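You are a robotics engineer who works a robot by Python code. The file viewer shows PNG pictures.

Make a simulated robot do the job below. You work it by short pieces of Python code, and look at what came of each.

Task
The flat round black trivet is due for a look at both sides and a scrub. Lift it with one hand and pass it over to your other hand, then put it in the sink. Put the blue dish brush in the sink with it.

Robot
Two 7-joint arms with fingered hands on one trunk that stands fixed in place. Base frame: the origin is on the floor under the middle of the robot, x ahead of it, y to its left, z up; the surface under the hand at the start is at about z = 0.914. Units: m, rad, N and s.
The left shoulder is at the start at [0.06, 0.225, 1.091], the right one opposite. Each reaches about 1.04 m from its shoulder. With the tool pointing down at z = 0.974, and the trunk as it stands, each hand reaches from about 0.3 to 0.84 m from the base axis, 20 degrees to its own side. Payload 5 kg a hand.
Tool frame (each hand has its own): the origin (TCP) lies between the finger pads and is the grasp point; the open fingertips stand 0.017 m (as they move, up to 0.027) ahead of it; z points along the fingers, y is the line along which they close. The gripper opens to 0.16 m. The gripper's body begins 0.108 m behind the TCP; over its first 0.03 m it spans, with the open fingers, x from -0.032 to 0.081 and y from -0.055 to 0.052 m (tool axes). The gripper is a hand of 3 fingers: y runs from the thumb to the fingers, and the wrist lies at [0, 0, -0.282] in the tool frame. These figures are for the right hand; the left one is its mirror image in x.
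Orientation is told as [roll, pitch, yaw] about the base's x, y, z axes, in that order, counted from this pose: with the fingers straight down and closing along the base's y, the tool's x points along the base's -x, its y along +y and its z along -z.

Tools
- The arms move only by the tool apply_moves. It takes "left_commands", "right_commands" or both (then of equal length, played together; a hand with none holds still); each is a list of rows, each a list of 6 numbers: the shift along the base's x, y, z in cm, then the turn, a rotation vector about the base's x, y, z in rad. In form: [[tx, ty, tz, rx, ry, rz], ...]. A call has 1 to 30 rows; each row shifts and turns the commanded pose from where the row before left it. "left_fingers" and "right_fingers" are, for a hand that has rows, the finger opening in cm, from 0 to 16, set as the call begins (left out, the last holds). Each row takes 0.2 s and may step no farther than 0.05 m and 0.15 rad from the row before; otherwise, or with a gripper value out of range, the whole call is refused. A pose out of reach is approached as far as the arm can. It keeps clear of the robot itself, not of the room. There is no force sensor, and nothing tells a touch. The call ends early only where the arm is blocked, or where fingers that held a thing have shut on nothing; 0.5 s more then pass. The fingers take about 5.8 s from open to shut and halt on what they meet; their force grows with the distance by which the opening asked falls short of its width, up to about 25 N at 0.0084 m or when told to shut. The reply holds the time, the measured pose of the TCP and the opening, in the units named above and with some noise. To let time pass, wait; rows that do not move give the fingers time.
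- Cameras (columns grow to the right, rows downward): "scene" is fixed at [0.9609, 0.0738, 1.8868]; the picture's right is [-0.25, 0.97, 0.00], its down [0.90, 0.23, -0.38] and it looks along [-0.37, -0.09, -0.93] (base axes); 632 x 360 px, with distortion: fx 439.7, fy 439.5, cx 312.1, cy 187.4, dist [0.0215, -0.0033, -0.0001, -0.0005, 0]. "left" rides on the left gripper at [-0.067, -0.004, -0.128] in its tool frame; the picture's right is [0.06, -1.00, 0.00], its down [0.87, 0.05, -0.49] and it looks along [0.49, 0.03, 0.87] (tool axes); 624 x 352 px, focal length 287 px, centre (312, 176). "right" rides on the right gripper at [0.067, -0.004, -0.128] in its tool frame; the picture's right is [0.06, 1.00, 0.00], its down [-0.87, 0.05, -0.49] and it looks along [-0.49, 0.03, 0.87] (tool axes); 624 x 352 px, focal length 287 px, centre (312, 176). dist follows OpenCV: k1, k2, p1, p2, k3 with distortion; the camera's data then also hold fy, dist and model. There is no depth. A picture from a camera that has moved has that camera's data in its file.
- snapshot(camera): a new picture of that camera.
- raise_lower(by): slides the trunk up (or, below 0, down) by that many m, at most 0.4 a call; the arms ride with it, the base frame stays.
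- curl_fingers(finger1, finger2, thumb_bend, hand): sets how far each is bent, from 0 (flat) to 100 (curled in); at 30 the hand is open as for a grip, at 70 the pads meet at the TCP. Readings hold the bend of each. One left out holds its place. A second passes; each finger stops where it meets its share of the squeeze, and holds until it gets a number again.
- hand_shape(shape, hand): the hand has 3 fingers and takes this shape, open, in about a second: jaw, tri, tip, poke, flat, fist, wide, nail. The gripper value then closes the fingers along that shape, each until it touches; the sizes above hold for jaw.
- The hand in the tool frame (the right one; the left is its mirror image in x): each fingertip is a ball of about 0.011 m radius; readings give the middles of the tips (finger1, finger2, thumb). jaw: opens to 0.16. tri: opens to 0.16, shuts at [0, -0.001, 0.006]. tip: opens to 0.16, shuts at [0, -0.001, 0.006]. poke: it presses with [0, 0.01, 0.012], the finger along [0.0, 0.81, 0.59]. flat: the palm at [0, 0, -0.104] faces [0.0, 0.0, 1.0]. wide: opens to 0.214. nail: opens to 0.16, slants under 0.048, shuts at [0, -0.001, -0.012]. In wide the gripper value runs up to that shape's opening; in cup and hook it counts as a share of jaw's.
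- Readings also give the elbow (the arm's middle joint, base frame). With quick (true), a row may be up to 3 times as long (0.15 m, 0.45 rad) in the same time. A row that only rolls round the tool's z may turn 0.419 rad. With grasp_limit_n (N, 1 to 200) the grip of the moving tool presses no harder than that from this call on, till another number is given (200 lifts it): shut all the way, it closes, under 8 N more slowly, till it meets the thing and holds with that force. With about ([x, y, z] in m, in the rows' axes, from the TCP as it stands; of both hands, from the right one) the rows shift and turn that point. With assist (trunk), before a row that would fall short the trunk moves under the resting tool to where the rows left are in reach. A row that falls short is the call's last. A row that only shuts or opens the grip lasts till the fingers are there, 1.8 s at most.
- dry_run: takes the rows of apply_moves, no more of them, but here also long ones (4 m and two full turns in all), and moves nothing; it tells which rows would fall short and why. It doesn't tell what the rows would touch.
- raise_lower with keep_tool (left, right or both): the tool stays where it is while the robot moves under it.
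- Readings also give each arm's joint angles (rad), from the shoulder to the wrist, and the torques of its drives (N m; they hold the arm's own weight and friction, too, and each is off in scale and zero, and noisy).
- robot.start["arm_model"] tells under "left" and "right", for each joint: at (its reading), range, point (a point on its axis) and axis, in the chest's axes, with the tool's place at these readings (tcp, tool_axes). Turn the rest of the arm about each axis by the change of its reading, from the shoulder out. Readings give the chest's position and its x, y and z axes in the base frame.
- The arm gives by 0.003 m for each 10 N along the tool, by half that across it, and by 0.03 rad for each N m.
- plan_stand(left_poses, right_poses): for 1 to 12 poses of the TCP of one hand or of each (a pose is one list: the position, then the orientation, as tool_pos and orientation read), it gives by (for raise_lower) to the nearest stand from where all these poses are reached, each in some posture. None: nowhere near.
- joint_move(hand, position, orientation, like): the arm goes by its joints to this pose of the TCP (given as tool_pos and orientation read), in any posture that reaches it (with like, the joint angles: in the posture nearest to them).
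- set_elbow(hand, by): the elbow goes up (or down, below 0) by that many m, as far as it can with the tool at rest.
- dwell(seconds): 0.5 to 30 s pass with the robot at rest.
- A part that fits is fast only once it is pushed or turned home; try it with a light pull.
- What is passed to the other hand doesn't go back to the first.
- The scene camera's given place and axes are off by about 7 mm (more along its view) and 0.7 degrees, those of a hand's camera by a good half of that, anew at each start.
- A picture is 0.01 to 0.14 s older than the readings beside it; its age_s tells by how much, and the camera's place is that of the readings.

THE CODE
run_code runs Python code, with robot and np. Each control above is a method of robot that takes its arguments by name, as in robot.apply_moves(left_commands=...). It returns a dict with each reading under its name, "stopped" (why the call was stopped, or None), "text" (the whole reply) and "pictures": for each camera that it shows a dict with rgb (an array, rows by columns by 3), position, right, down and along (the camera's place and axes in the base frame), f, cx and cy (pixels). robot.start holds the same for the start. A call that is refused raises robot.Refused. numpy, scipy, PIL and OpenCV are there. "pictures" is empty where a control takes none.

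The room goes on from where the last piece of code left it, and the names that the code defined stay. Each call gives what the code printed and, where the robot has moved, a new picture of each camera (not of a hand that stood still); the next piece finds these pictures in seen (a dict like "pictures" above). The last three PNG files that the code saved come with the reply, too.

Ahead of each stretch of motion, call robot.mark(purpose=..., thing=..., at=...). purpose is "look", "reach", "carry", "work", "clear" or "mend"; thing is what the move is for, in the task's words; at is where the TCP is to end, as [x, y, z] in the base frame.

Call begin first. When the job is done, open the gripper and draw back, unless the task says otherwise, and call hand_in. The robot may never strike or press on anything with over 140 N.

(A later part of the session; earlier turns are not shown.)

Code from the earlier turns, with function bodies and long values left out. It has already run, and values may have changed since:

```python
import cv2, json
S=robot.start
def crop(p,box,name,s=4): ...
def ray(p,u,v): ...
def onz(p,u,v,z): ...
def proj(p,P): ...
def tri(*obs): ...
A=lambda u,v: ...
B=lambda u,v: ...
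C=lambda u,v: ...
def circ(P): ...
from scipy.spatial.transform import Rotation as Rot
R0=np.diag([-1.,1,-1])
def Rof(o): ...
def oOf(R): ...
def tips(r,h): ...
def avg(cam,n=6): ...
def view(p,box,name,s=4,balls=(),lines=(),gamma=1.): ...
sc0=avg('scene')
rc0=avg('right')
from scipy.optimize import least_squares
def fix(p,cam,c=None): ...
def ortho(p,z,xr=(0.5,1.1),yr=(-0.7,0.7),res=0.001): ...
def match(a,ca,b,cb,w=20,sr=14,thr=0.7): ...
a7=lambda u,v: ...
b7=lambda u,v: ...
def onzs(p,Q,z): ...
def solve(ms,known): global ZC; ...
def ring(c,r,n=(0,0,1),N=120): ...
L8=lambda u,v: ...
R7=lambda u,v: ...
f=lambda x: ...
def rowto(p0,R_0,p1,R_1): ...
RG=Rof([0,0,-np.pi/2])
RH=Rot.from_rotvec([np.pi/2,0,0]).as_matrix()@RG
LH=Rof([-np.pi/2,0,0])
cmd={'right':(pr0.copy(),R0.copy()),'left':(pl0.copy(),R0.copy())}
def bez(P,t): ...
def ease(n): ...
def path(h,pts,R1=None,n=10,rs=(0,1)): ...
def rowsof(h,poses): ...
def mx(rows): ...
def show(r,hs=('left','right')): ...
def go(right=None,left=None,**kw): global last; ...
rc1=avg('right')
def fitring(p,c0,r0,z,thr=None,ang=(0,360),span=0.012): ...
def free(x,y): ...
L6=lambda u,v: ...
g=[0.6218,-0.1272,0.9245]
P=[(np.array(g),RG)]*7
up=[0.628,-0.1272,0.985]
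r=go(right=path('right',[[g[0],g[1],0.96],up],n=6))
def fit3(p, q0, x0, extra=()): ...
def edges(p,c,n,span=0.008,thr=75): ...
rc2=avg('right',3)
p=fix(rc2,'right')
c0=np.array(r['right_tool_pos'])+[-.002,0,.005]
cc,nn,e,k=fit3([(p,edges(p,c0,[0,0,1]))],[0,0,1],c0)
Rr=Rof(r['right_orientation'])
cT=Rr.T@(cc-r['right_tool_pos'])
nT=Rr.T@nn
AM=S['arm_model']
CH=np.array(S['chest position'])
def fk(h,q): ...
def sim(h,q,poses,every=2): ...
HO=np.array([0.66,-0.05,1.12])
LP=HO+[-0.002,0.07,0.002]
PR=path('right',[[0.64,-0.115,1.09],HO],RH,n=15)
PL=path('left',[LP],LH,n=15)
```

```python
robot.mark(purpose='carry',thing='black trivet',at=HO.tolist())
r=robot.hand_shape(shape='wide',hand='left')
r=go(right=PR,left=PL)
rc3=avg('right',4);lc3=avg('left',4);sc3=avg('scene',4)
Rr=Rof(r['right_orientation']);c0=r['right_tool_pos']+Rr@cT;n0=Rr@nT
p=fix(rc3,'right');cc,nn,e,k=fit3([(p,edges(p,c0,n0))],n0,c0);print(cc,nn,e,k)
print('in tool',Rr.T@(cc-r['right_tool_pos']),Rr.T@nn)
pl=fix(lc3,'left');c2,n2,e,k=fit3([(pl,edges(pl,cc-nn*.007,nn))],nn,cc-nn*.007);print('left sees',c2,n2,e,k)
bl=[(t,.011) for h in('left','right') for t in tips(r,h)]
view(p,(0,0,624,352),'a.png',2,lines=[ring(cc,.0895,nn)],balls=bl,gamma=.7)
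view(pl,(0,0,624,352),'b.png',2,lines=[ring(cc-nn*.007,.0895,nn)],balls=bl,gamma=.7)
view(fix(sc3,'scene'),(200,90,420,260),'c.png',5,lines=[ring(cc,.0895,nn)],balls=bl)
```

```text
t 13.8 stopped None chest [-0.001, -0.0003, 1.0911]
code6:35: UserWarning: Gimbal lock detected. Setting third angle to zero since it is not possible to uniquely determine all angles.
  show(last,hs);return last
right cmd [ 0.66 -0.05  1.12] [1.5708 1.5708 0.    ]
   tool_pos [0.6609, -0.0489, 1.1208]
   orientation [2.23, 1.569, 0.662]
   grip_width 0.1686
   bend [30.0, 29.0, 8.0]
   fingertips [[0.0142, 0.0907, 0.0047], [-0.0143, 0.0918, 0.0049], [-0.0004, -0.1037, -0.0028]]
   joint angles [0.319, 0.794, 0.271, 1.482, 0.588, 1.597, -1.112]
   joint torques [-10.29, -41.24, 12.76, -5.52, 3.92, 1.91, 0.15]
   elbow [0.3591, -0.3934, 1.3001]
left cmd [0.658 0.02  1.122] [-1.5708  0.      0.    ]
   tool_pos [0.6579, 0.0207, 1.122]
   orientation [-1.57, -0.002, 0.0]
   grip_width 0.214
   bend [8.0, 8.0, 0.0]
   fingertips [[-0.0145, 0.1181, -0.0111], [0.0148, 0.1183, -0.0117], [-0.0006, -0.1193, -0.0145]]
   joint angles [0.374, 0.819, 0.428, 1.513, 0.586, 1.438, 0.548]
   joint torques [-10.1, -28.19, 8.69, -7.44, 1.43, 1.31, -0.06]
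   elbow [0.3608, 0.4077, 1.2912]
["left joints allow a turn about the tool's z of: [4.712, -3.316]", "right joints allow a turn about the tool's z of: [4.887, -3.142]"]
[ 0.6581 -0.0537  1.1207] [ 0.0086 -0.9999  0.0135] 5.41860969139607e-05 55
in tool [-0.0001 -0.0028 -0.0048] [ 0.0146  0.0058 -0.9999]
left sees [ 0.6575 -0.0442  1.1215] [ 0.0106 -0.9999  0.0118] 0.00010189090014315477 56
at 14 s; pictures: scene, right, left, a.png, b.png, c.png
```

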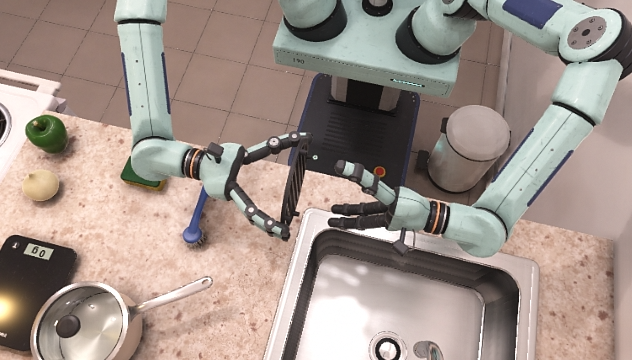

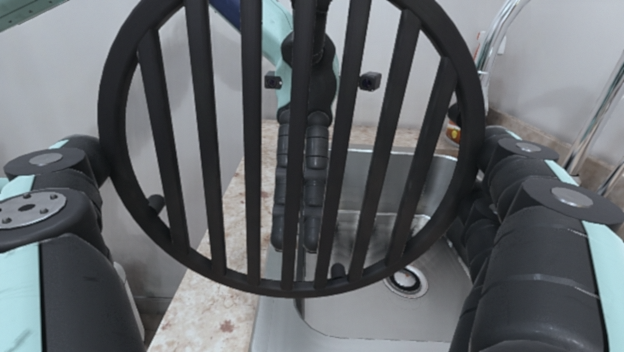

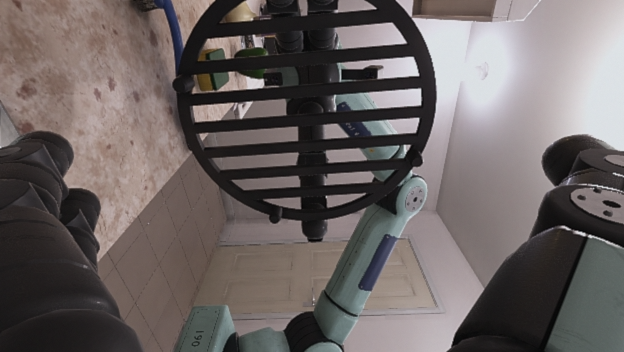

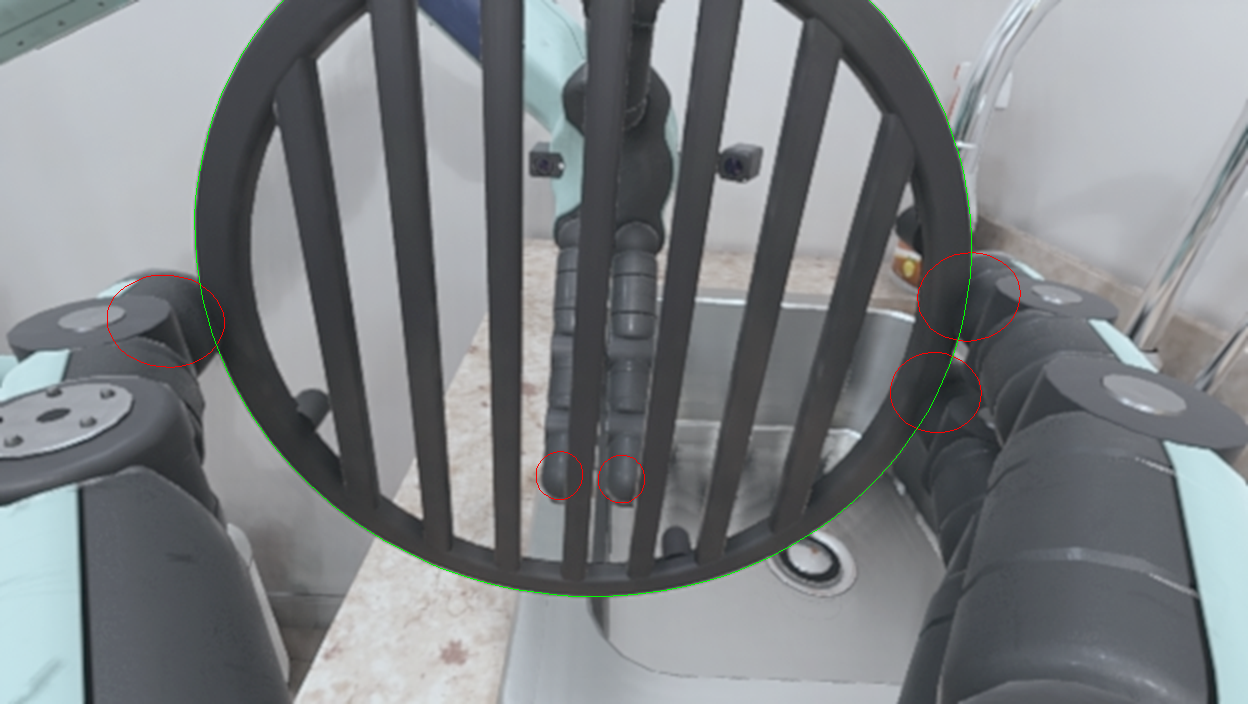

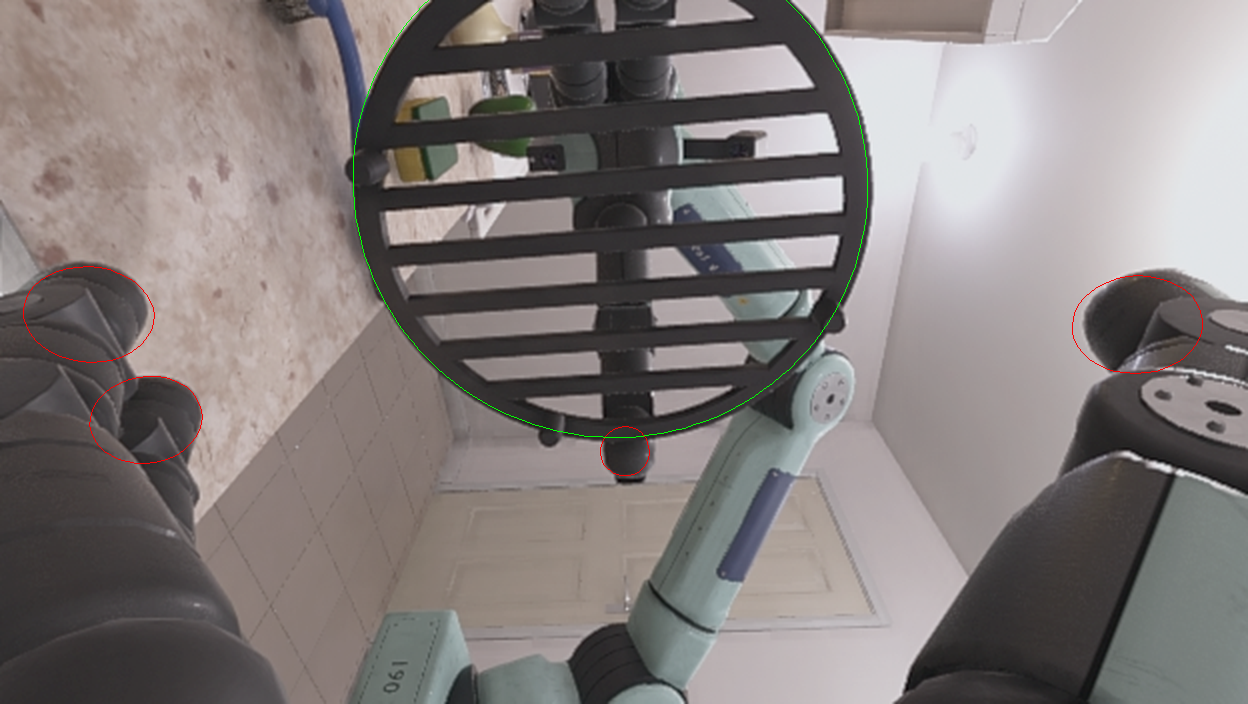

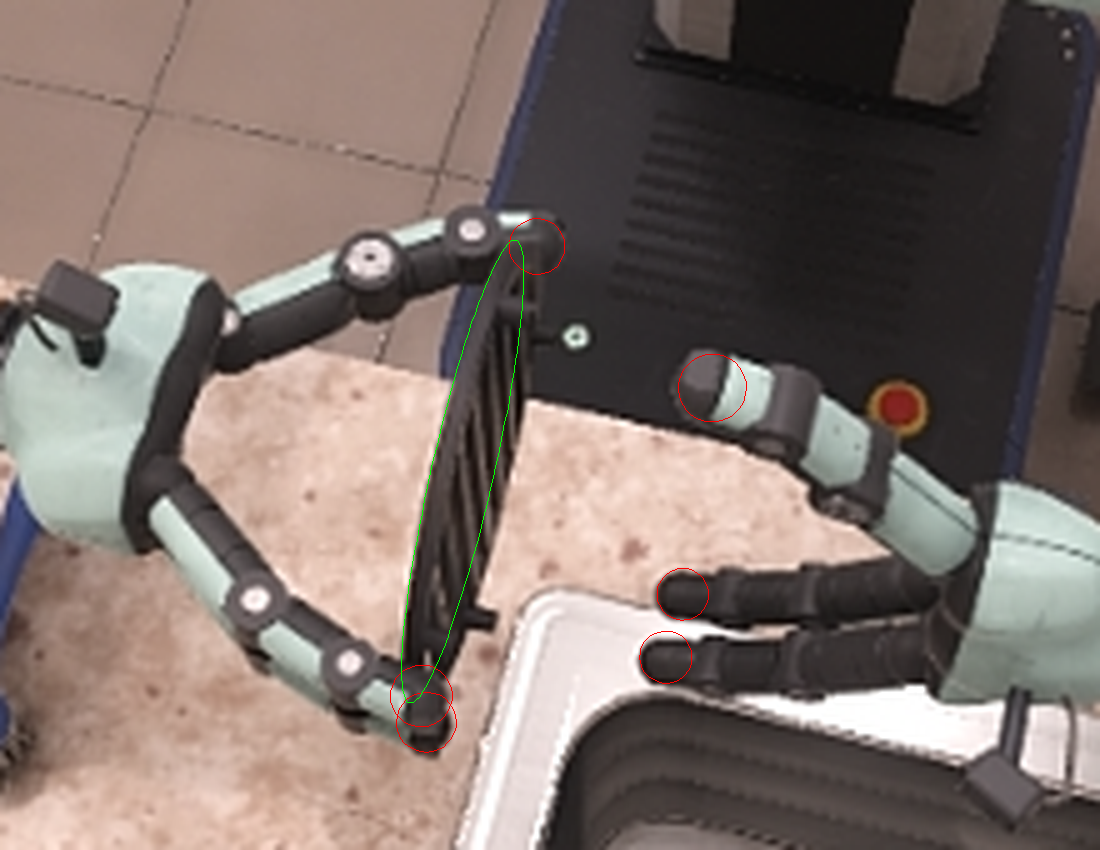

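```python
gl=[0.658,-0.0497,1.1197]
robot.mark(purpose='reach',thing='black trivet',at=gl)
r=go(left=path('left',[gl],n=7),left_fingers=20)
pl=fix(r['pictures']['left'],'left');c2b,n2b,e,k=fit3([(pl,edges(pl,c2,n2))],n2,c2);print('left sees',c2b,n2b,e,k)
d=c2b-r['left_tool_pos'];print(d)
if r['stopped'] is None and abs(d[0])<.003 and abs(d[1]-.0045)<.003 and abs(d[2]-.0015)<.004:
    r=go(left=[cmd['left']],left_fingers=0)
pl=fix(avg('left',3),'left');c2b,n2b,e,k=fit3([(pl,edges(pl,c2,n2))],n2,c2);print('left sees',c2b,n2b,e,k)
bl=[(t,.011) for h in('left','right') for t in tips(r,h)];print(tips(r,'left'))
view(pl,(0,0,624,352),'a.png',2,gamma=.6)
view(avg('right',3),(150,150,450,352),'b.png',4,gamma=.6)
view(avg('scene',3),(200,90,420,260),'c.png',5,gamma=.8)
```

```text
t 15.6 stopped None chest [-0.0008, -0.0002, 1.0911]
left cmd [ 0.658  -0.0497  1.1197] [-1.5708  0.      0.    ]
   tool_pos [0.6571, -0.0496, 1.1198]
   orientation [-1.57, -0.002, -0.002]
   grip_width 0.1994
   bend [15.0, 15.0, 0.0]
   fingertips [[-0.0154, 0.1099, -0.0075], [0.0147, 0.1096, -0.0078], [0.0003, -0.1121, -0.0085]]
   joint angles [0.272, 0.853, 0.435, 1.536, 0.7, 1.302, 0.56]
   joint torques [-10.89, -27.15, 9.3, -7.1, 1.33, 1.36, -0.09]
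   elbow [0.3781, 0.375, 1.2884]
["left joints allow a turn about the tool's z of: [4.887, -3.316]"]
Traceback (most recent call last):
  File "code14", line 5, in <module>
    pl=fix(r['pictures']['left'],'left');c2b,n2b,e,k=fit3([(pl,edges(pl,c2,n2))],n2,c2);print('left sees',c2b,n2b,e,k)
           ~~~~~~~~~~~~~^^^^^^^^
KeyError: 'left'
at 16 s; pictures: scene, right, left
```

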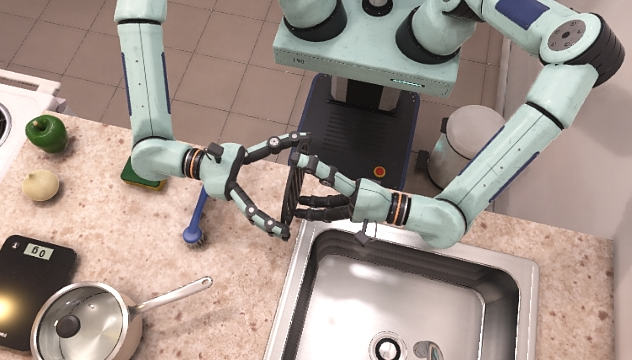

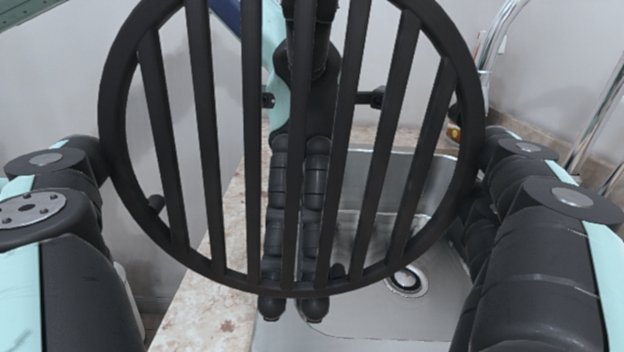

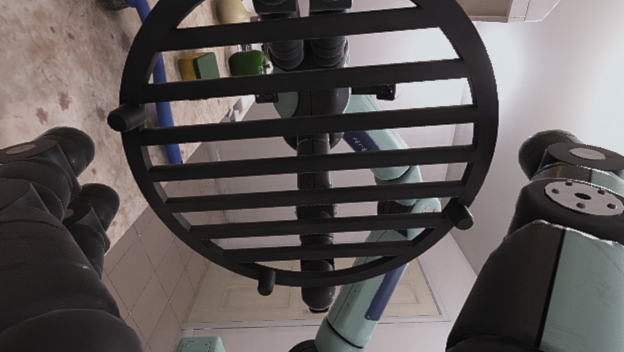

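```python
pl=fix(avg('left',3),'left');c2b,n2b,e,k=fit3([(pl,edges(pl,c2,n2))],n2,c2);print('left sees',c2b,n2b,e,k)
d=c2b-r['left_tool_pos'];print(d)
if r['stopped'] is None and abs(d[0])<.003 and abs(d[1]-.0045)<.003 and abs(d[2]-.0015)<.004:
    r=go(left=[cmd['left']],left_fingers=0);show(r,['right'])
pl=fix(avg('left',3),'left');c2b,n2b,e,k=fit3([(pl,edges(pl,c2,n2))],n2,c2);print('left sees',c2b,n2b,e,k)
print(tips(r,'left'))
view(pl,(0,0,624,352),'a.png',2,gamma=.6)
view(avg('right',3),(150,150,450,352),'b.png',4,gamma=.6)
view(avg('scene',3),(200,90,420,260),'c.png',5,gamma=.8)
```

```text
left sees [ 0.6586 -0.0452  1.1196] [ 0.0067 -0.9999  0.009 ] 5.975677413635333e-05 64
[ 0.0015  0.0044 -0.0002]
t 17.7 stopped None chest [-0.0009, -0.0002, 1.0911]
left cmd [ 0.658  -0.0497  1.1197] [-1.5708  0.      0.    ]
   tool_pos [0.6567, -0.0494, 1.1193]
   orientation [-1.567, -0.001, -0.001]
   grip_width 0.1728
   bend [25.0, 25.0, 22.0]
   fingertips [[-0.0148, 0.0969, 0.0027], [0.0151, 0.0972, 0.0018], [-0.0002, -0.0988, 0.0016]]
   joint angles [0.274, 0.852, 0.433, 1.536, 0.7, 1.302, 0.56]
   joint torques [-11.3, -26.88, 9.57, -6.76, 1.1, 1.26, -0.09]
   elbow [0.3781, 0.375, 1.2884]
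["left joints allow a turn about the tool's z of: [4.887, -3.316]"]
t 17.7 stopped None chest [-0.0009, -0.0002, 1.0911]
code15:5: UserWarning: Gimbal lock detected. Setting third angle to zero since it is not possible to uniquely determine all angles.
  r=go(left=[cmd['left']],left_fingers=0);show(r,['right'])
right cmd [ 0.66 -0.05  1.12] [1.5708 1.5708 0.    ]
   tool_pos [0.6609, -0.0494, 1.1204]
   orientation [1.79, 1.569, 0.221]
   grip_width 0.1685
   bend [29.0, 29.0, 8.0]
   fingertips [[0.0157, 0.0921, 0.0045], [-0.0143, 0.0918, 0.0049], [-0.0004, -0.1037, -0.0028]]
   joint angles [0.319, 0.794, 0.269, 1.482, 0.586, 1.597, -1.112]
   joint torques [-11.94, -41.28, 14.29, -5.43, 4.19, 1.93, 0.22]
   elbow [0.3591, -0.3934, 1.3001]
["left joints allow a turn about the tool's z of: [4.887, -3.316]"]
left sees [ 0.6579 -0.0457  1.1208] [ 0.0073 -0.9999  0.0091] 5.221934609259127e-05 47
[[ 0.6716 -0.0517  1.0224]
 [ 0.6417 -0.0508  1.0221]
 [ 0.6568 -0.0514  1.2181]]
at 18 s; pictures: scene, right, left, a.png, b.png, c.png
```

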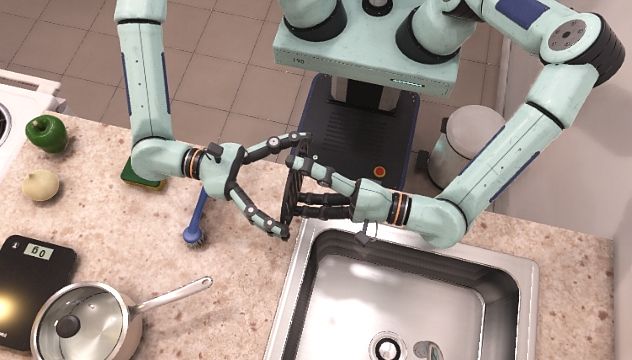

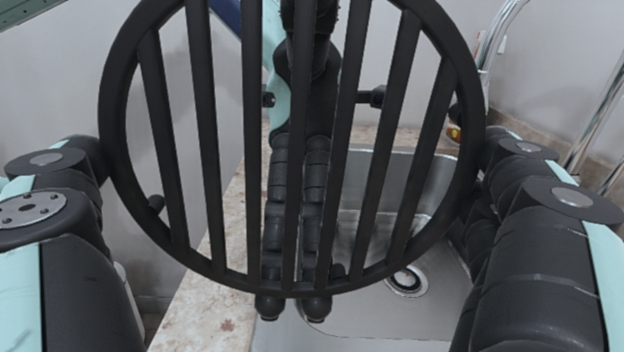

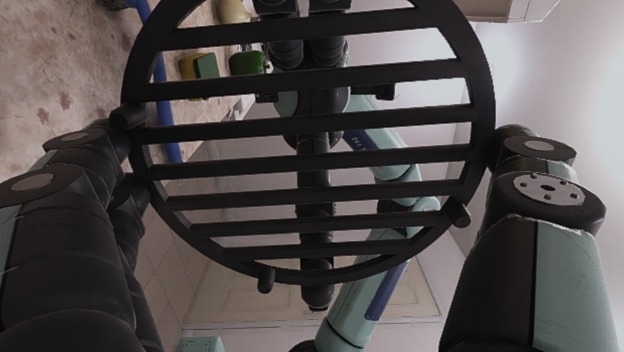

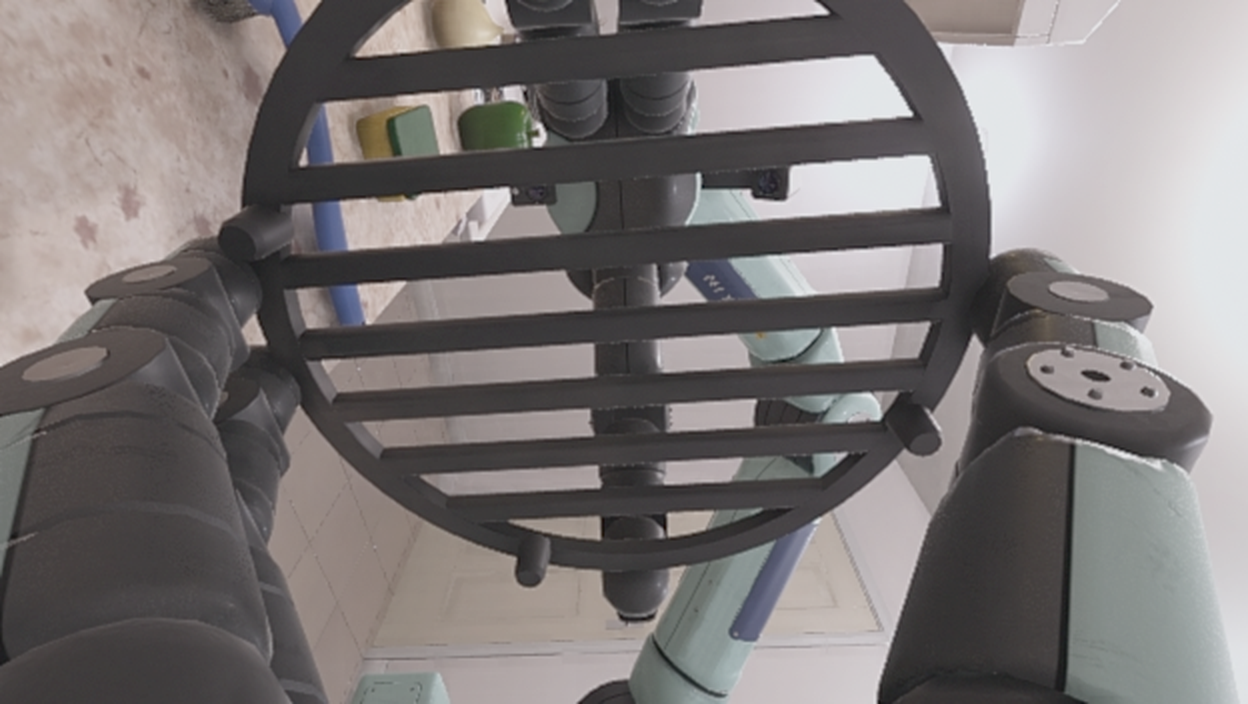

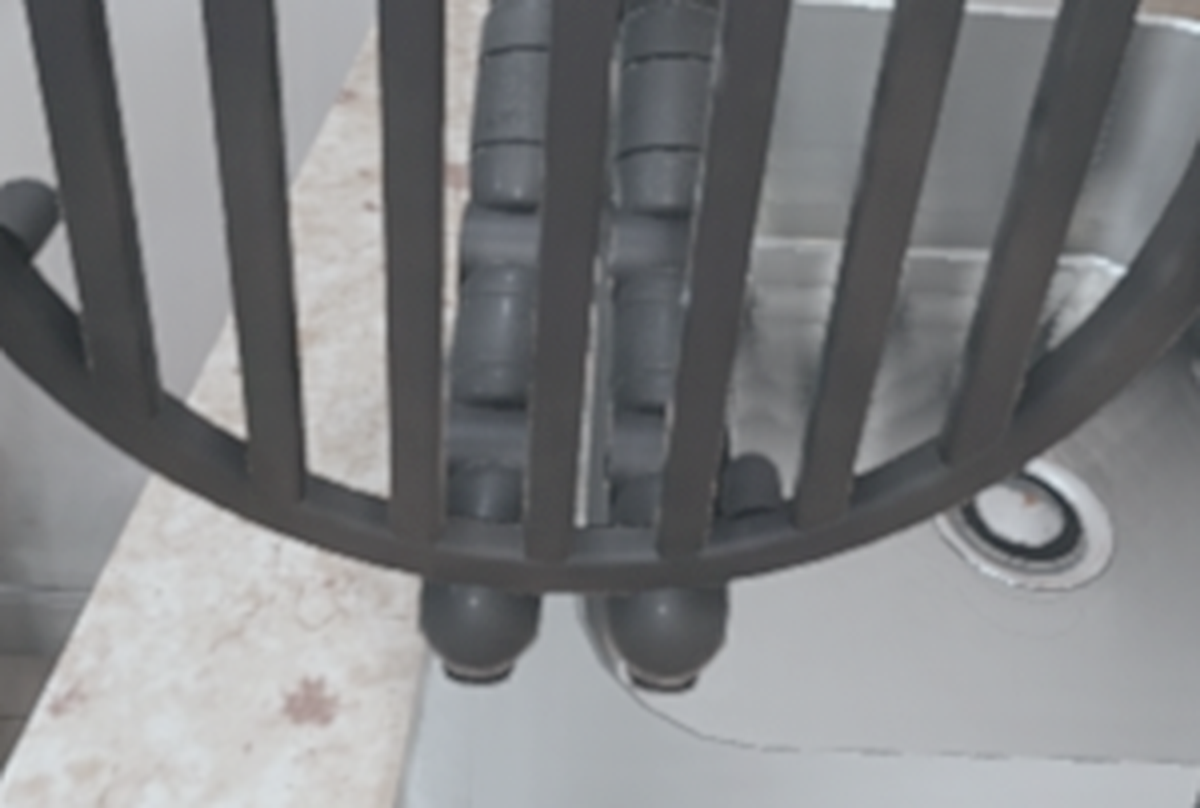

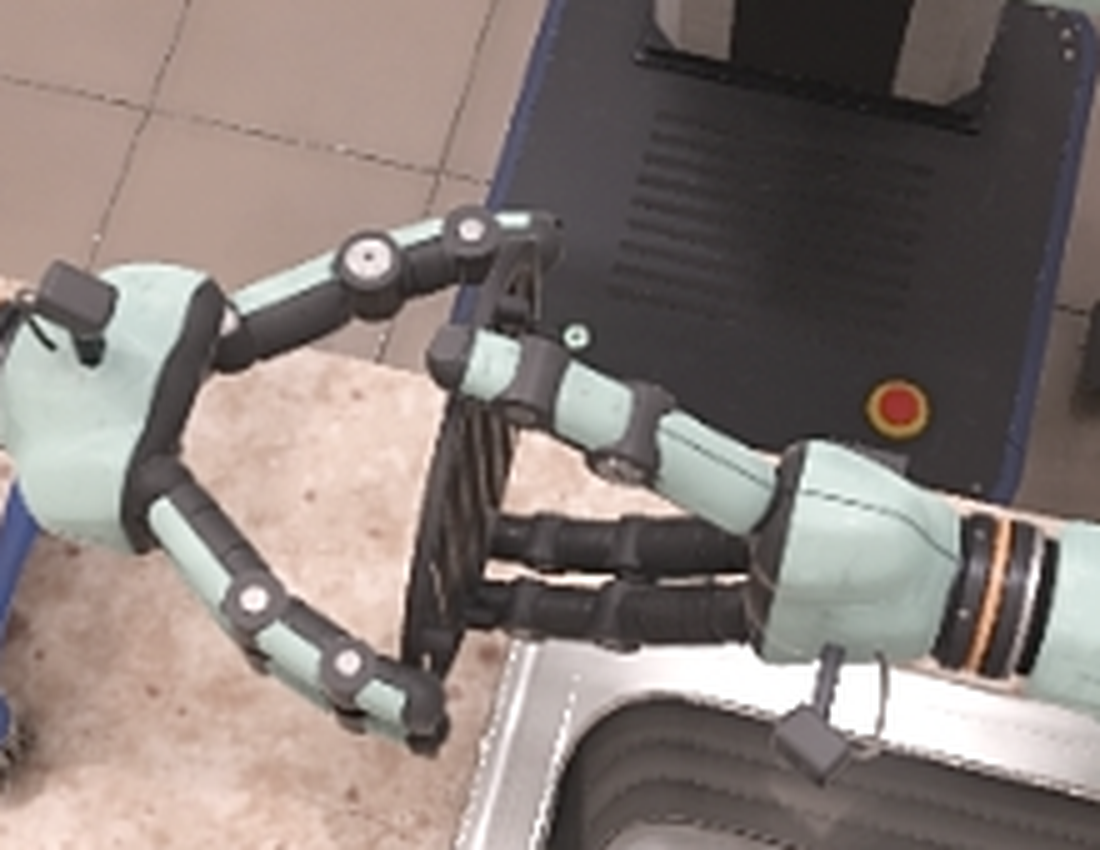

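```python
import warnings;warnings.filterwarnings('ignore')
back=HO+[0,-0.06,0]
robot.mark(purpose='clear',thing='black trivet',at=back.tolist())
r=go(right=[cmd['right']]*4+path('right',[back],n=5),right_fingers=20)
pl=fix(avg('left',3),'left');c2b,n2b,e,k=fit3([(pl,edges(pl,c2,n2))],n2,c2);Rl=Rof(r['left_orientation'])
cL=Rl.T@(c2b-r['left_tool_pos']);nL=Rl.T@n2b;print('in left tool',cL,nL,e,k)
rc4=avg('right',4);p=fix(rc4,'right');s0=fix(sc0,'scene')
print('drain',tri((s0,380+70.5/10-.5,310+412.5/10-.5),(fix(rc3,'right'),150+1021.5/4-.5,150+518.5/4-.5)))
view(p,(0,0,624,352),'a.png',2,gamma=.8)
view(fix(rc3,'right'),(375,255,440,305),'b.png',12)
view(s0,(360,325,415,360),'c.png',14)
```

```text
t 20.9 stopped None chest [-0.0008, -0.0003, 1.0911]
right cmd [ 0.66 -0.11  1.12] [1.5708 1.5708 0.    ]
   tool_pos [0.6604, -0.1095, 1.1196]
   orientation [-0.458, 1.572, -2.027]
   grip_width 0.2001
   bend [15.0, 15.0, 0.0]
   fingertips [[0.0149, 0.1103, -0.0066], [-0.0152, 0.1111, -0.0066], [0.0003, -0.1123, -0.0081]]
   joint angles [0.407, 0.789, 0.272, 1.422, 0.476, 1.723, -1.127]
   joint torques [-9.35, -38.35, 10.06, -4.8, 2.03, 1.1, 0.07]
   elbow [0.3487, -0.4191, 1.2937]
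["right joints allow a turn about the tool's z of: [4.887, -2.967]"]
in left tool [-0.0008  0.     -0.0016] [-0.0132 -0.0087  0.9999] 7.284531045561454e-05 50
drain (array([0.8769, 0.2244, 0.7415]), [0.0001085960830780634, 0.00010859608307784907])
at 21 s; pictures: scene, right, a.png, b.png, c.png
```

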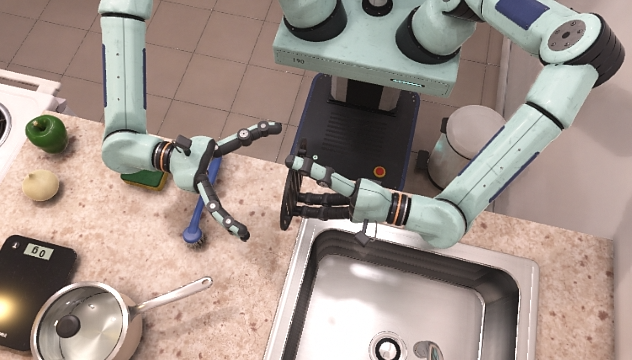

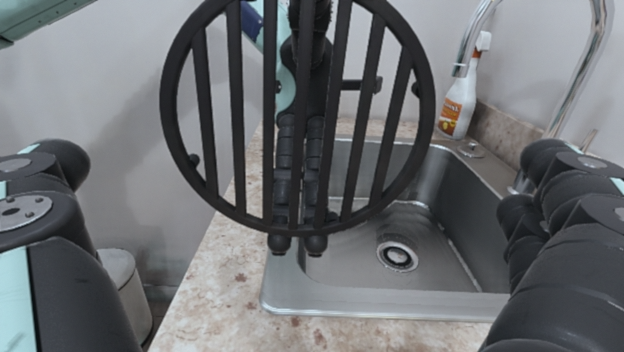

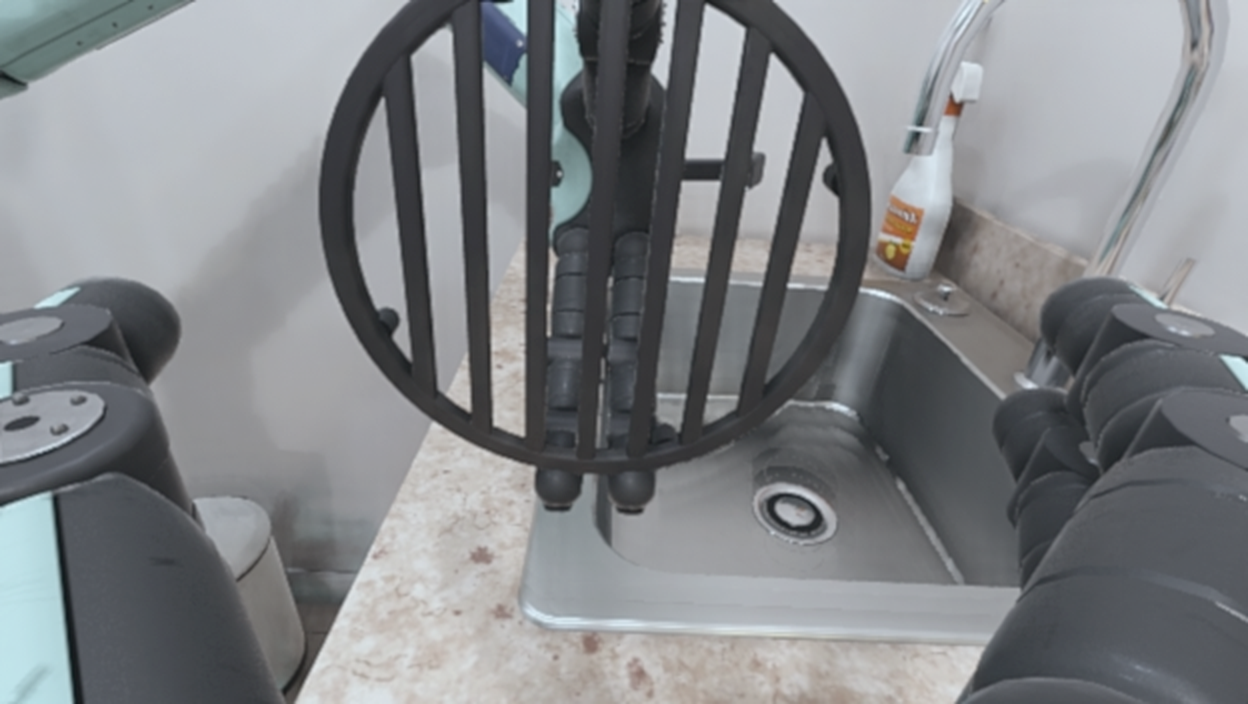

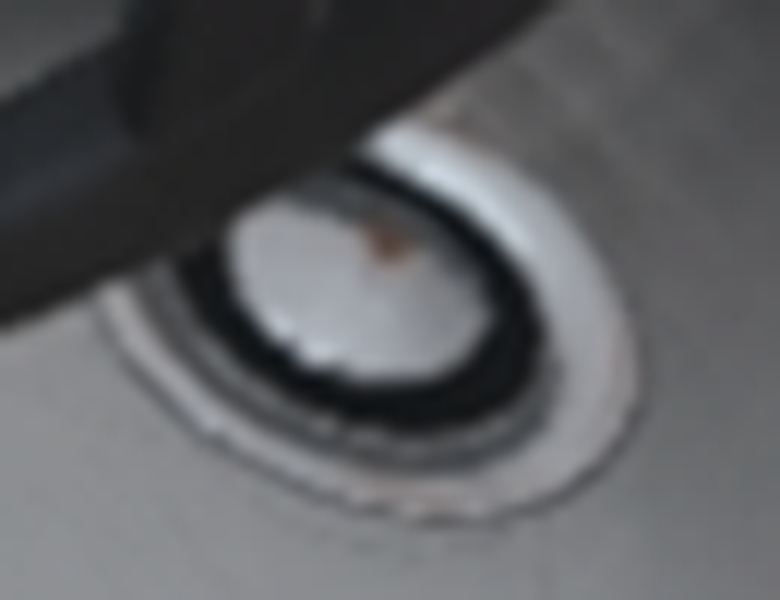

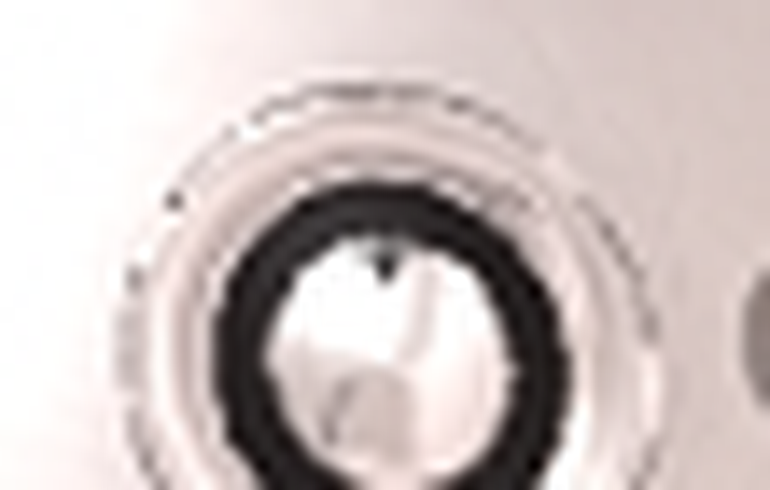

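```python
show(last,['left'])
r3=fix(rc3,'right');r4=fix(rc4,'right')
ob=[(r3,(375+(u+.5)/12-.5,255+(v+.5)/12-.5)) for u,v in[(100,310),(210,445),(430,522),(570,490),(642,380),(575,205),(450,130)]]+[(s0,(360+(u+.5)/14-.5,325+(v+.5)/14-.5)) for u,v in[(140,470),(120,350),(172,198),(360,88),(480,108),(600,215),(655,330)]]
s=least_squares(lambda x:[np.linalg.norm(onz(p,*q,x[3])[:2]-x[:2])-x[2] for p,q in ob],[.87,.22,.04,.74]);print('flange',s.x,s.fun)
print('spout tip',tri((r4,*C(917,152)),(s0,421.5,349)))
print('floor edges',[onz(r4,*C(*q),0.74) for q in[(955,575),(885,455),(820,405),(615,540)]])
print('rim',[onz(r4,*C(*q),0.917) for q in[(1000,390),(900,300),(700,280),(800,578),(600,530)]])
r0=fix(rc0,'right');r1=fix(rc1,'right')
def blue(p):
    a=p['rgb'].astype(int);return (a[...,2]-a[...,0]>30)&(a[...,2]-a[...,1]>20)
Vs=[(p,blue(p)) for p in(s0,r0,r1)]
for x in np.arange(0.54,0.785,0.015):
    Y,Z=np.meshgrid(np.arange(-.31,-.24,.0005),np.arange(.91,.97,.0005));Q=np.c_[np.full(Y.size,x),Y.ravel(),Z.ravel()];ok=np.ones(len(Q),bool)
    for p,m in Vs:
        q=proj(p,Q).round().astype(int);ok&=m[q[:,1].clip(0,m.shape[0]-1),q[:,0].clip(0,m.shape[1]-1)]
    if ok.any():print('%.3f'%x,Q[ok].mean(0)[1:],Q[ok].min(0)[1:],Q[ok].max(0)[1:])
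```

```text
t 20.9 stopped None chest [-0.0008, -0.0003, 1.0911]
left cmd [ 0.658  -0.0497  1.1197] [-1.5708  0.      0.    ]
   tool_pos [0.657, -0.048, 1.1188]
   orientation [-1.567, -0.003, -0.001]
   grip_width 0.1715
   bend [26.0, 25.0, 22.0]
   fingertips [[-0.015, 0.0959, 0.0033], [0.015, 0.097, 0.0032], [-0.0002, -0.0988, 0.0016]]
   joint angles [0.274, 0.853, 0.433, 1.538, 0.7, 1.3, 0.559]
   joint torques [-11.52, -29.64, 11.6, -8.93, 2.3, 2.62, -0.05]
   elbow [0.3781, 0.375, 1.2884]
["right joints allow a turn about the tool's z of: [4.887, -2.967]"]
flange [0.8764 0.2265 0.0463 0.7412] [-0.0007  0.0007 -0.0001 -0.001  -0.0008  0.0017 -0.0015  0.001   0.0005
 -0.0005 -0.      0.0005 -0.0003  0.0006]
spout tip (array([0.8906, 0.2265, 1.1195]), [0.001617067924285672, 0.001617067924285476])
floor edges [array([1.0158, 0.1512, 0.74  ]), array([1.0202, 0.3355, 0.74  ]), array([0.9693, 0.4427, 0.74  ]), array([0.68  , 0.1768, 0.74  ])]
rim [array([1.0291, 0.214 , 0.917 ]), array([1.0223, 0.4195, 0.917 ]), array([0.7752, 0.4476, 0.917 ]), array([ 0.7799, -0.0096,  0.917 ]), array([0.6633, 0.0202, 0.917 ])]
0.540 [-0.2858  0.9197] [-0.293  0.91 ] [-0.279   0.9295]
0.555 [-0.2843  0.9236] [-0.298  0.91 ] [-0.2715  0.943 ]
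0.570 [-0.2824  0.9252] [-0.2965  0.91  ] [-0.2695  0.947 ]
0.585 [-0.282   0.9263] [-0.2965  0.91  ] [-0.269   0.9485]
0.600 [-0.2806  0.9277] [-0.295  0.91 ] [-0.267  0.95 ]
0.615 [-0.2797  0.9292] [-0.294  0.91 ] [-0.2665  0.9515]
0.630 [-0.2795  0.9312] [-0.2925  0.91  ] [-0.267   0.9525]
0.645 [-0.2779  0.9344] [-0.2905  0.9125] [-0.266   0.9545]
0.660 [-0.2765  0.9386] [-0.287  0.921] [-0.2665  0.956 ]
0.675 [-0.2752  0.942 ] [-0.2855  0.9245] [-0.266   0.9585]
0.690 [-0.2743  0.9448] [-0.2835  0.929 ] [-0.264  0.961]
0.705 [-0.2723  0.9477] [-0.2815  0.932 ] [-0.262  0.964]
0.720 [-0.2706  0.9494] [-0.281   0.9325] [-0.26   0.966]
0.735 [-0.2695  0.9492] [-0.281  0.932] [-0.2545  0.9685]
0.750 [-0.2661  0.9459] [-0.286  0.92 ] [-0.248   0.9695]
0.765 [-0.2702  0.9392] [-0.289   0.9105] [-0.2485  0.963 ]
at 21 s; pictures: none, as the robot has not moved
```

```python
def polypath(h,Q,R1=None,n=10,rs=(0,1)):
    p0,Ra=cmd[h];R1=Ra if R1 is None else R1
    L=np.r_[0,np.cumsum(np.linalg.norm(np.diff(Q,axis=0),axis=1))]+np.linspace(0,1e-9,len(Q))
    rv=Rot.from_matrix(R1@Ra.T).as_rotvec();out=[]
    for s in ease(n):
        u=np.clip((s-rs[0])/(rs[1]-rs[0]),0,1);u=0.6*u+0.4*np.sin(u*np.pi/2)
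        out.append((np.array([np.interp(s*L[-1],L,Q[:,k]) for k in range(3)]),Rot.from_rotvec(rv*u).as_matrix()@Ra))
    return out
def curve(*segs): return np.concatenate([[bez(s,t) for t in np.linspace(0,1,200)] for s in segs])
TP=np.array([0.785,0.305,0.768])
Q=curve([cmd['left'][0],[0.68,0.16,1.12],[0.785,0.305,1.10],[0.785,0.305,0.93]],[[0.785,0.305,0.93],TP])
PL=polypath('left',Q,R0,n=26,rs=(0,0.62));print(mx(rowsof('left',PL)))
q=sim('left',last['left_joint angles'],PL,every=4)
t=np.linspace(0,np.pi,20)
tap=np.r_[[[0.89,0.226,z] for z in np.linspace(1.12,1.2,9)],np.c_[0.98-0.09*np.cos(t),np.full(20,.226),1.2+0.09*np.sin(t)]]
def tapclear(h,q,P):
    for p,Rm in P[::2]:
        sg=-1 if h=='left' else 1
        cam=p+Rm@[sg*0.067,0,-0.128];hand=[p+Rm@[0,0,-z] for z in np.linspace(0.1,.3,9)];rim=ring(p,.09,Rm[:,2],30)
        dm=lambda X:np.min(np.linalg.norm(np.atleast_2d(X)[:,None]-tap[None],axis=2))
        print(p,'cam %.3f axis %.3f rim %.3f lowest %.3f'%(dm(cam),dm(hand),dm(rim),rim[:,2].min()))
tapclear('left',None,PL)
print(robot.dry_run(left_commands=rowsof('left',PL))['text'])
```

```text
(np.float64(2.6305669153258493), np.float64(0.12649825918552968))
left 0 [0.26 0.83 0.41 1.52 0.66 1.31 0.6 ] elbow [0.37 0.37 1.3 ] wrist [0.66 0.24 1.13] sv 0.165 err 0.0000
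left 4 [0.14 0.68 0.18 1.32 0.2  1.45 0.92] elbow [0.34 0.35 1.35] wrist [0.68 0.3  1.26] sv 0.144 err 0.0000
left 8 [ 0.    0.72  0.    0.99 -0.29  1.72  1.01] elbow [0.35 0.32 1.35] wrist [0.71 0.31 1.34] sv 0.100 err 0.0000
left 12 [-0.07  0.9  -0.16  0.66 -0.64  1.92  0.92] elbow [0.4  0.28 1.3 ] wrist [0.75 0.31 1.34] sv 0.057 err 0.0000
left 16 [-0.05  1.06 -0.23  0.57 -0.72  1.82  0.94] elbow [0.43 0.27 1.25] wrist [0.78 0.3  1.26] sv 0.046 err 0.0000
left 20 [ 0.01  1.11 -0.18  0.72 -0.64  1.53  1.09] elbow [0.44 0.28 1.22] wrist [0.78 0.31 1.16] sv 0.067 err 0.0000
left 24 [ 0.06  1.23 -0.16  0.75 -0.6   1.34  1.17] elbow [0.45 0.29 1.17] wrist [0.78 0.31 1.06] sv 0.072 err 0.0000
left 25 [ 0.07  1.24 -0.16  0.74 -0.59  1.33  1.17] elbow [0.45 0.29 1.17] wrist [0.78 0.31 1.05] sv 0.071 err 0.0000
[ 0.6592 -0.0392  1.1197] cam 0.214 axis 0.231 rim 0.301 lowest 1.030
[0.6662 0.0076 1.1191] cam 0.184 axis 0.224 rim 0.254 lowest 1.033
[0.6774 0.0589 1.117 ] cam 0.156 axis 0.213 rim 0.201 lowest 1.040
[0.6918 0.1093 1.1124] cam 0.133 axis 0.199 rim 0.151 lowest 1.048
[0.7092 0.1582 1.1038] cam 0.114 axis 0.181 rim 0.110 lowest 1.054
[0.729  0.2047 1.0894] cam 0.098 axis 0.162 rim 0.081 lowest 1.056
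[0.7499 0.2467 1.0659] cam 0.087 axis 0.146 rim 0.073 lowest 1.047
[0.7688 0.2799 1.0301] cam 0.082 axis 0.135 rim 0.097 lowest 1.025
[0.7811 0.2993 0.9831] cam 0.085 axis 0.131 rim 0.143 lowest 0.983
[0.785  0.305  0.9311] cam 0.107 axis 0.131 rim 0.193 lowest 0.931
[0.785  0.305  0.8785] cam 0.143 axis 0.131 rim 0.245 lowest 0.878
[0.785  0.305  0.8259] cam 0.188 axis 0.131 rim 0.297 lowest 0.826
[0.785  0.305  0.7785] cam 0.231 axis 0.138 rim 0.344 lowest 0.779
every row is in reach
left fingertips at the last pose, as now bent (base frame): [[0.799, 0.401, 0.766], [0.769, 0.402, 0.766], [0.784, 0.206, 0.768]]
at 21 s; pictures: scene
```

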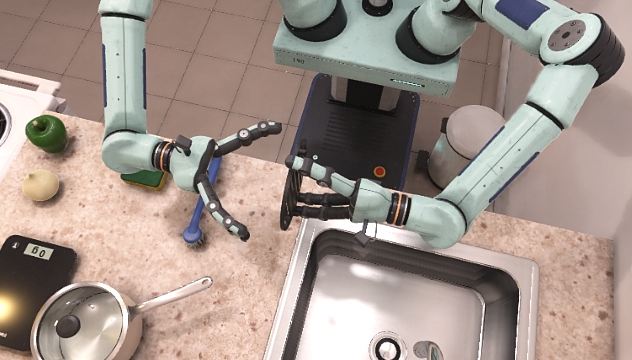

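```python
robot.mark(purpose='carry',thing='black trivet',at=[0.785,0.305,0.754])
r=go(left=PL)
lc5=avg('left',4);pl=fix(lc5,'left');Rl=Rof(r['left_orientation']);c0=r['left_tool_pos']+Rl@cL;n0=Rl@nL
c5,n5,e,k=fit3([(pl,edges(pl,c0,n0,thr=55))],n0,c0);print(c5,n5,e,k,'tool',Rl.T@(c5-r['left_tool_pos']));print(tips(r,'left'))
view(pl,(0,0,624,352),'a.png',2,lines=[ring([.8764,.2265,.7412],.0463)],gamma=.7)
view(avg('right',3),(250,0,560,330),'b.png',3,gamma=.8)
```

```text
t 24.5 stopped stopped in row 17 (left hand): the held thing left the tool; the commanded pose is now the measured one chest [-0.0008, -0.0002, 1.0912]
left cmd [0.785 0.305 0.768] [0. 0. 0.]
   tool_pos [0.7755, 0.2912, 1.0077]
   orientation [-0.006, 0.004, 0.001]
   grip_width 0.1529
   bend [35.0, 35.0, 32.0]
   fingertips [[-0.0148, 0.0809, 0.0079], [0.0147, 0.081, 0.0087], [-0.0009, -0.0882, 0.006]]
   joint angles [-0.075, 1.023, -0.253, 0.576, -0.724, 1.868, 0.925]
   joint torques [-12.18, -32.37, 1.72, -11.15, -0.01, 0.05, 0.05]
   elbow [0.422, 0.2685, 1.2626]
["left joints allow a turn about the tool's z of: [4.014, -2.269]", 'stopped in row 17 (left hand): the held thing left the tool; the commanded pose is now the measured one']
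[0.8065 0.2863 0.9933] [-0.8668  0.0653 -0.4943] 0.0017651455234156746 50 tool [-0.0311 -0.0048  0.0143]
[[0.7902 0.3721 0.9993]
 [0.7607 0.3721 0.9986]
 [0.7765 0.203  1.0022]]
at 26 s; pictures: scene, right, left, a.png, b.png
```

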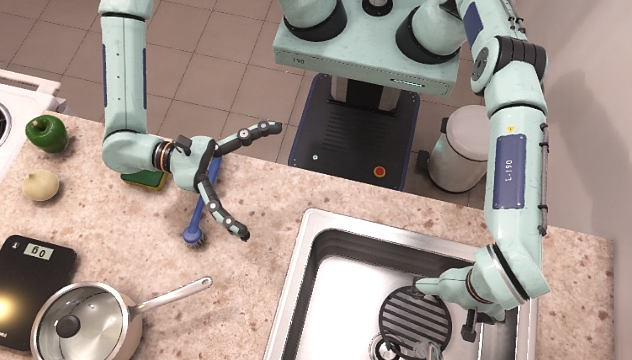

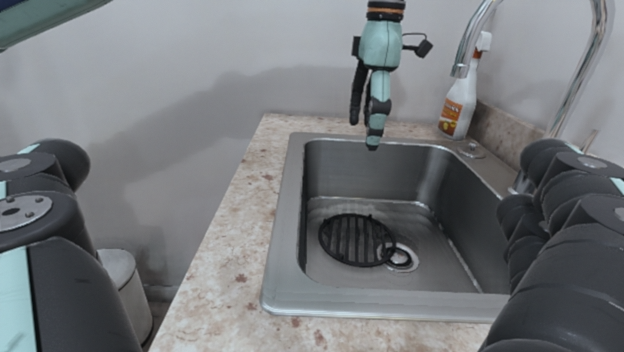

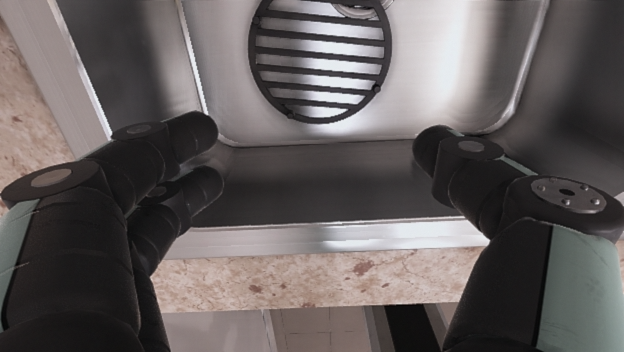

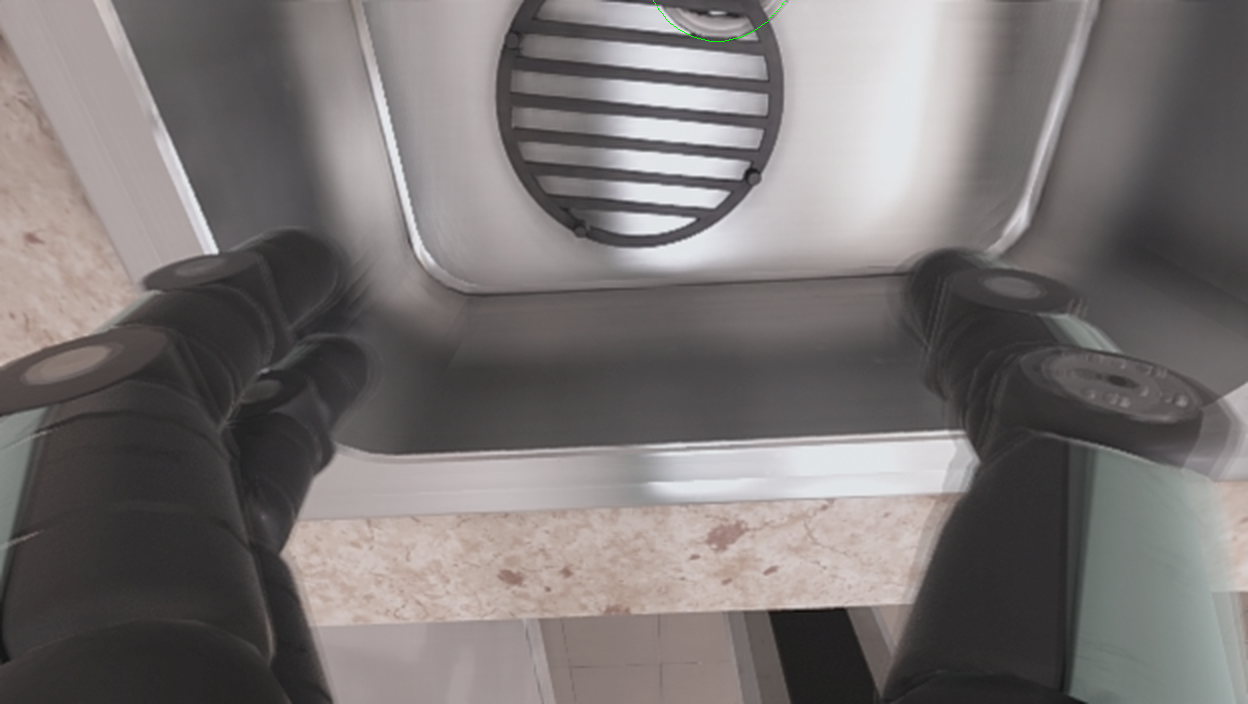

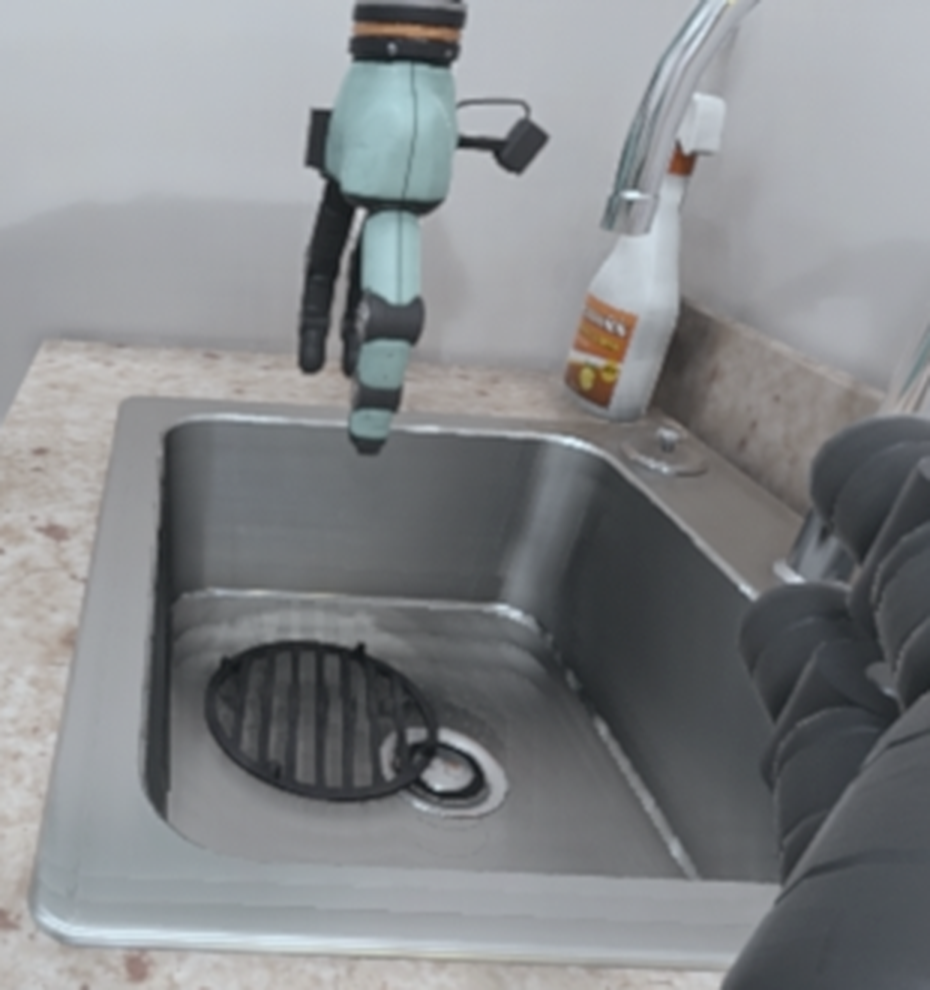

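```python
cmd['left']=(np.array(last['left_tool_pos']),Rof(last['left_orientation']))
lc5=avg('left',4);rc5=avg('right',4);sc5=avg('scene',4)
pl,p5,s5=fix(lc5,'left'),fix(rc5,'right'),fix(sc5,'scene')
c=circ([onz(pl,*C(*q),0.748) for q in[(497,95),(530,195),(640,248),(750,195),(784,90),(765,5),(522,5)]]);print(c)
for z in(.742,.746,.75,.754):
    print(z,fitring(pl,c[0],.0895,z,span=.008)[0],fitring(p5,c[0],.0895,z-.004,span=.012)[0],fitring(s5,c[0],.0895,z,span=.008,ang=(150,290))[0])
ft=[onz(pl,*C(*q),0.757) for q in[(513,40),(580,231),(754,178)]];print(ft)
d=ft[0]-ft[2];print(np.degrees(np.arctan2(d[0],d[1])),np.linalg.norm(d),(ft[0]+ft[2])/2)
view(pl,(235,0,405,135),'a.png',7,gamma=.7)
view(p5,(305,200,435,285),'b.png',9,gamma=.7)
view(s5,(360,220,570,360),'c.png',5,gamma=.9)
```

```text
(array([0.7939, 0.2768]), np.float64(0.09121168971271548), array([-0.0003,  0.0005, -0.0005,  0.0007, -0.0012,  0.0008, -0.0001]))
0.742 [0.7934 0.2779 0.0924] [0.7936 0.2838 0.0905] [0.7914 0.2767 0.0874]
0.746 [0.7939 0.2779 0.0914] [0.7923 0.2802 0.0905] [0.7918 0.276  0.087 ]
0.75 [0.7944 0.278  0.0905] [0.7922 0.2783 0.0922] [0.7927 0.2752 0.0867]
0.754 [0.7949 0.2782 0.0896] [0.7907 0.2736 0.0911] [0.7941 0.2763 0.0882]
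[array([0.838 , 0.3504, 0.757 ]), array([0.721 , 0.3221, 0.757 ]), array([0.7501, 0.2047, 0.757 ])]
31.11561169882543 0.17015454119978726 [0.794  0.2776 0.757 ]
at 30 s; pictures: a.png, b.png, c.png
```

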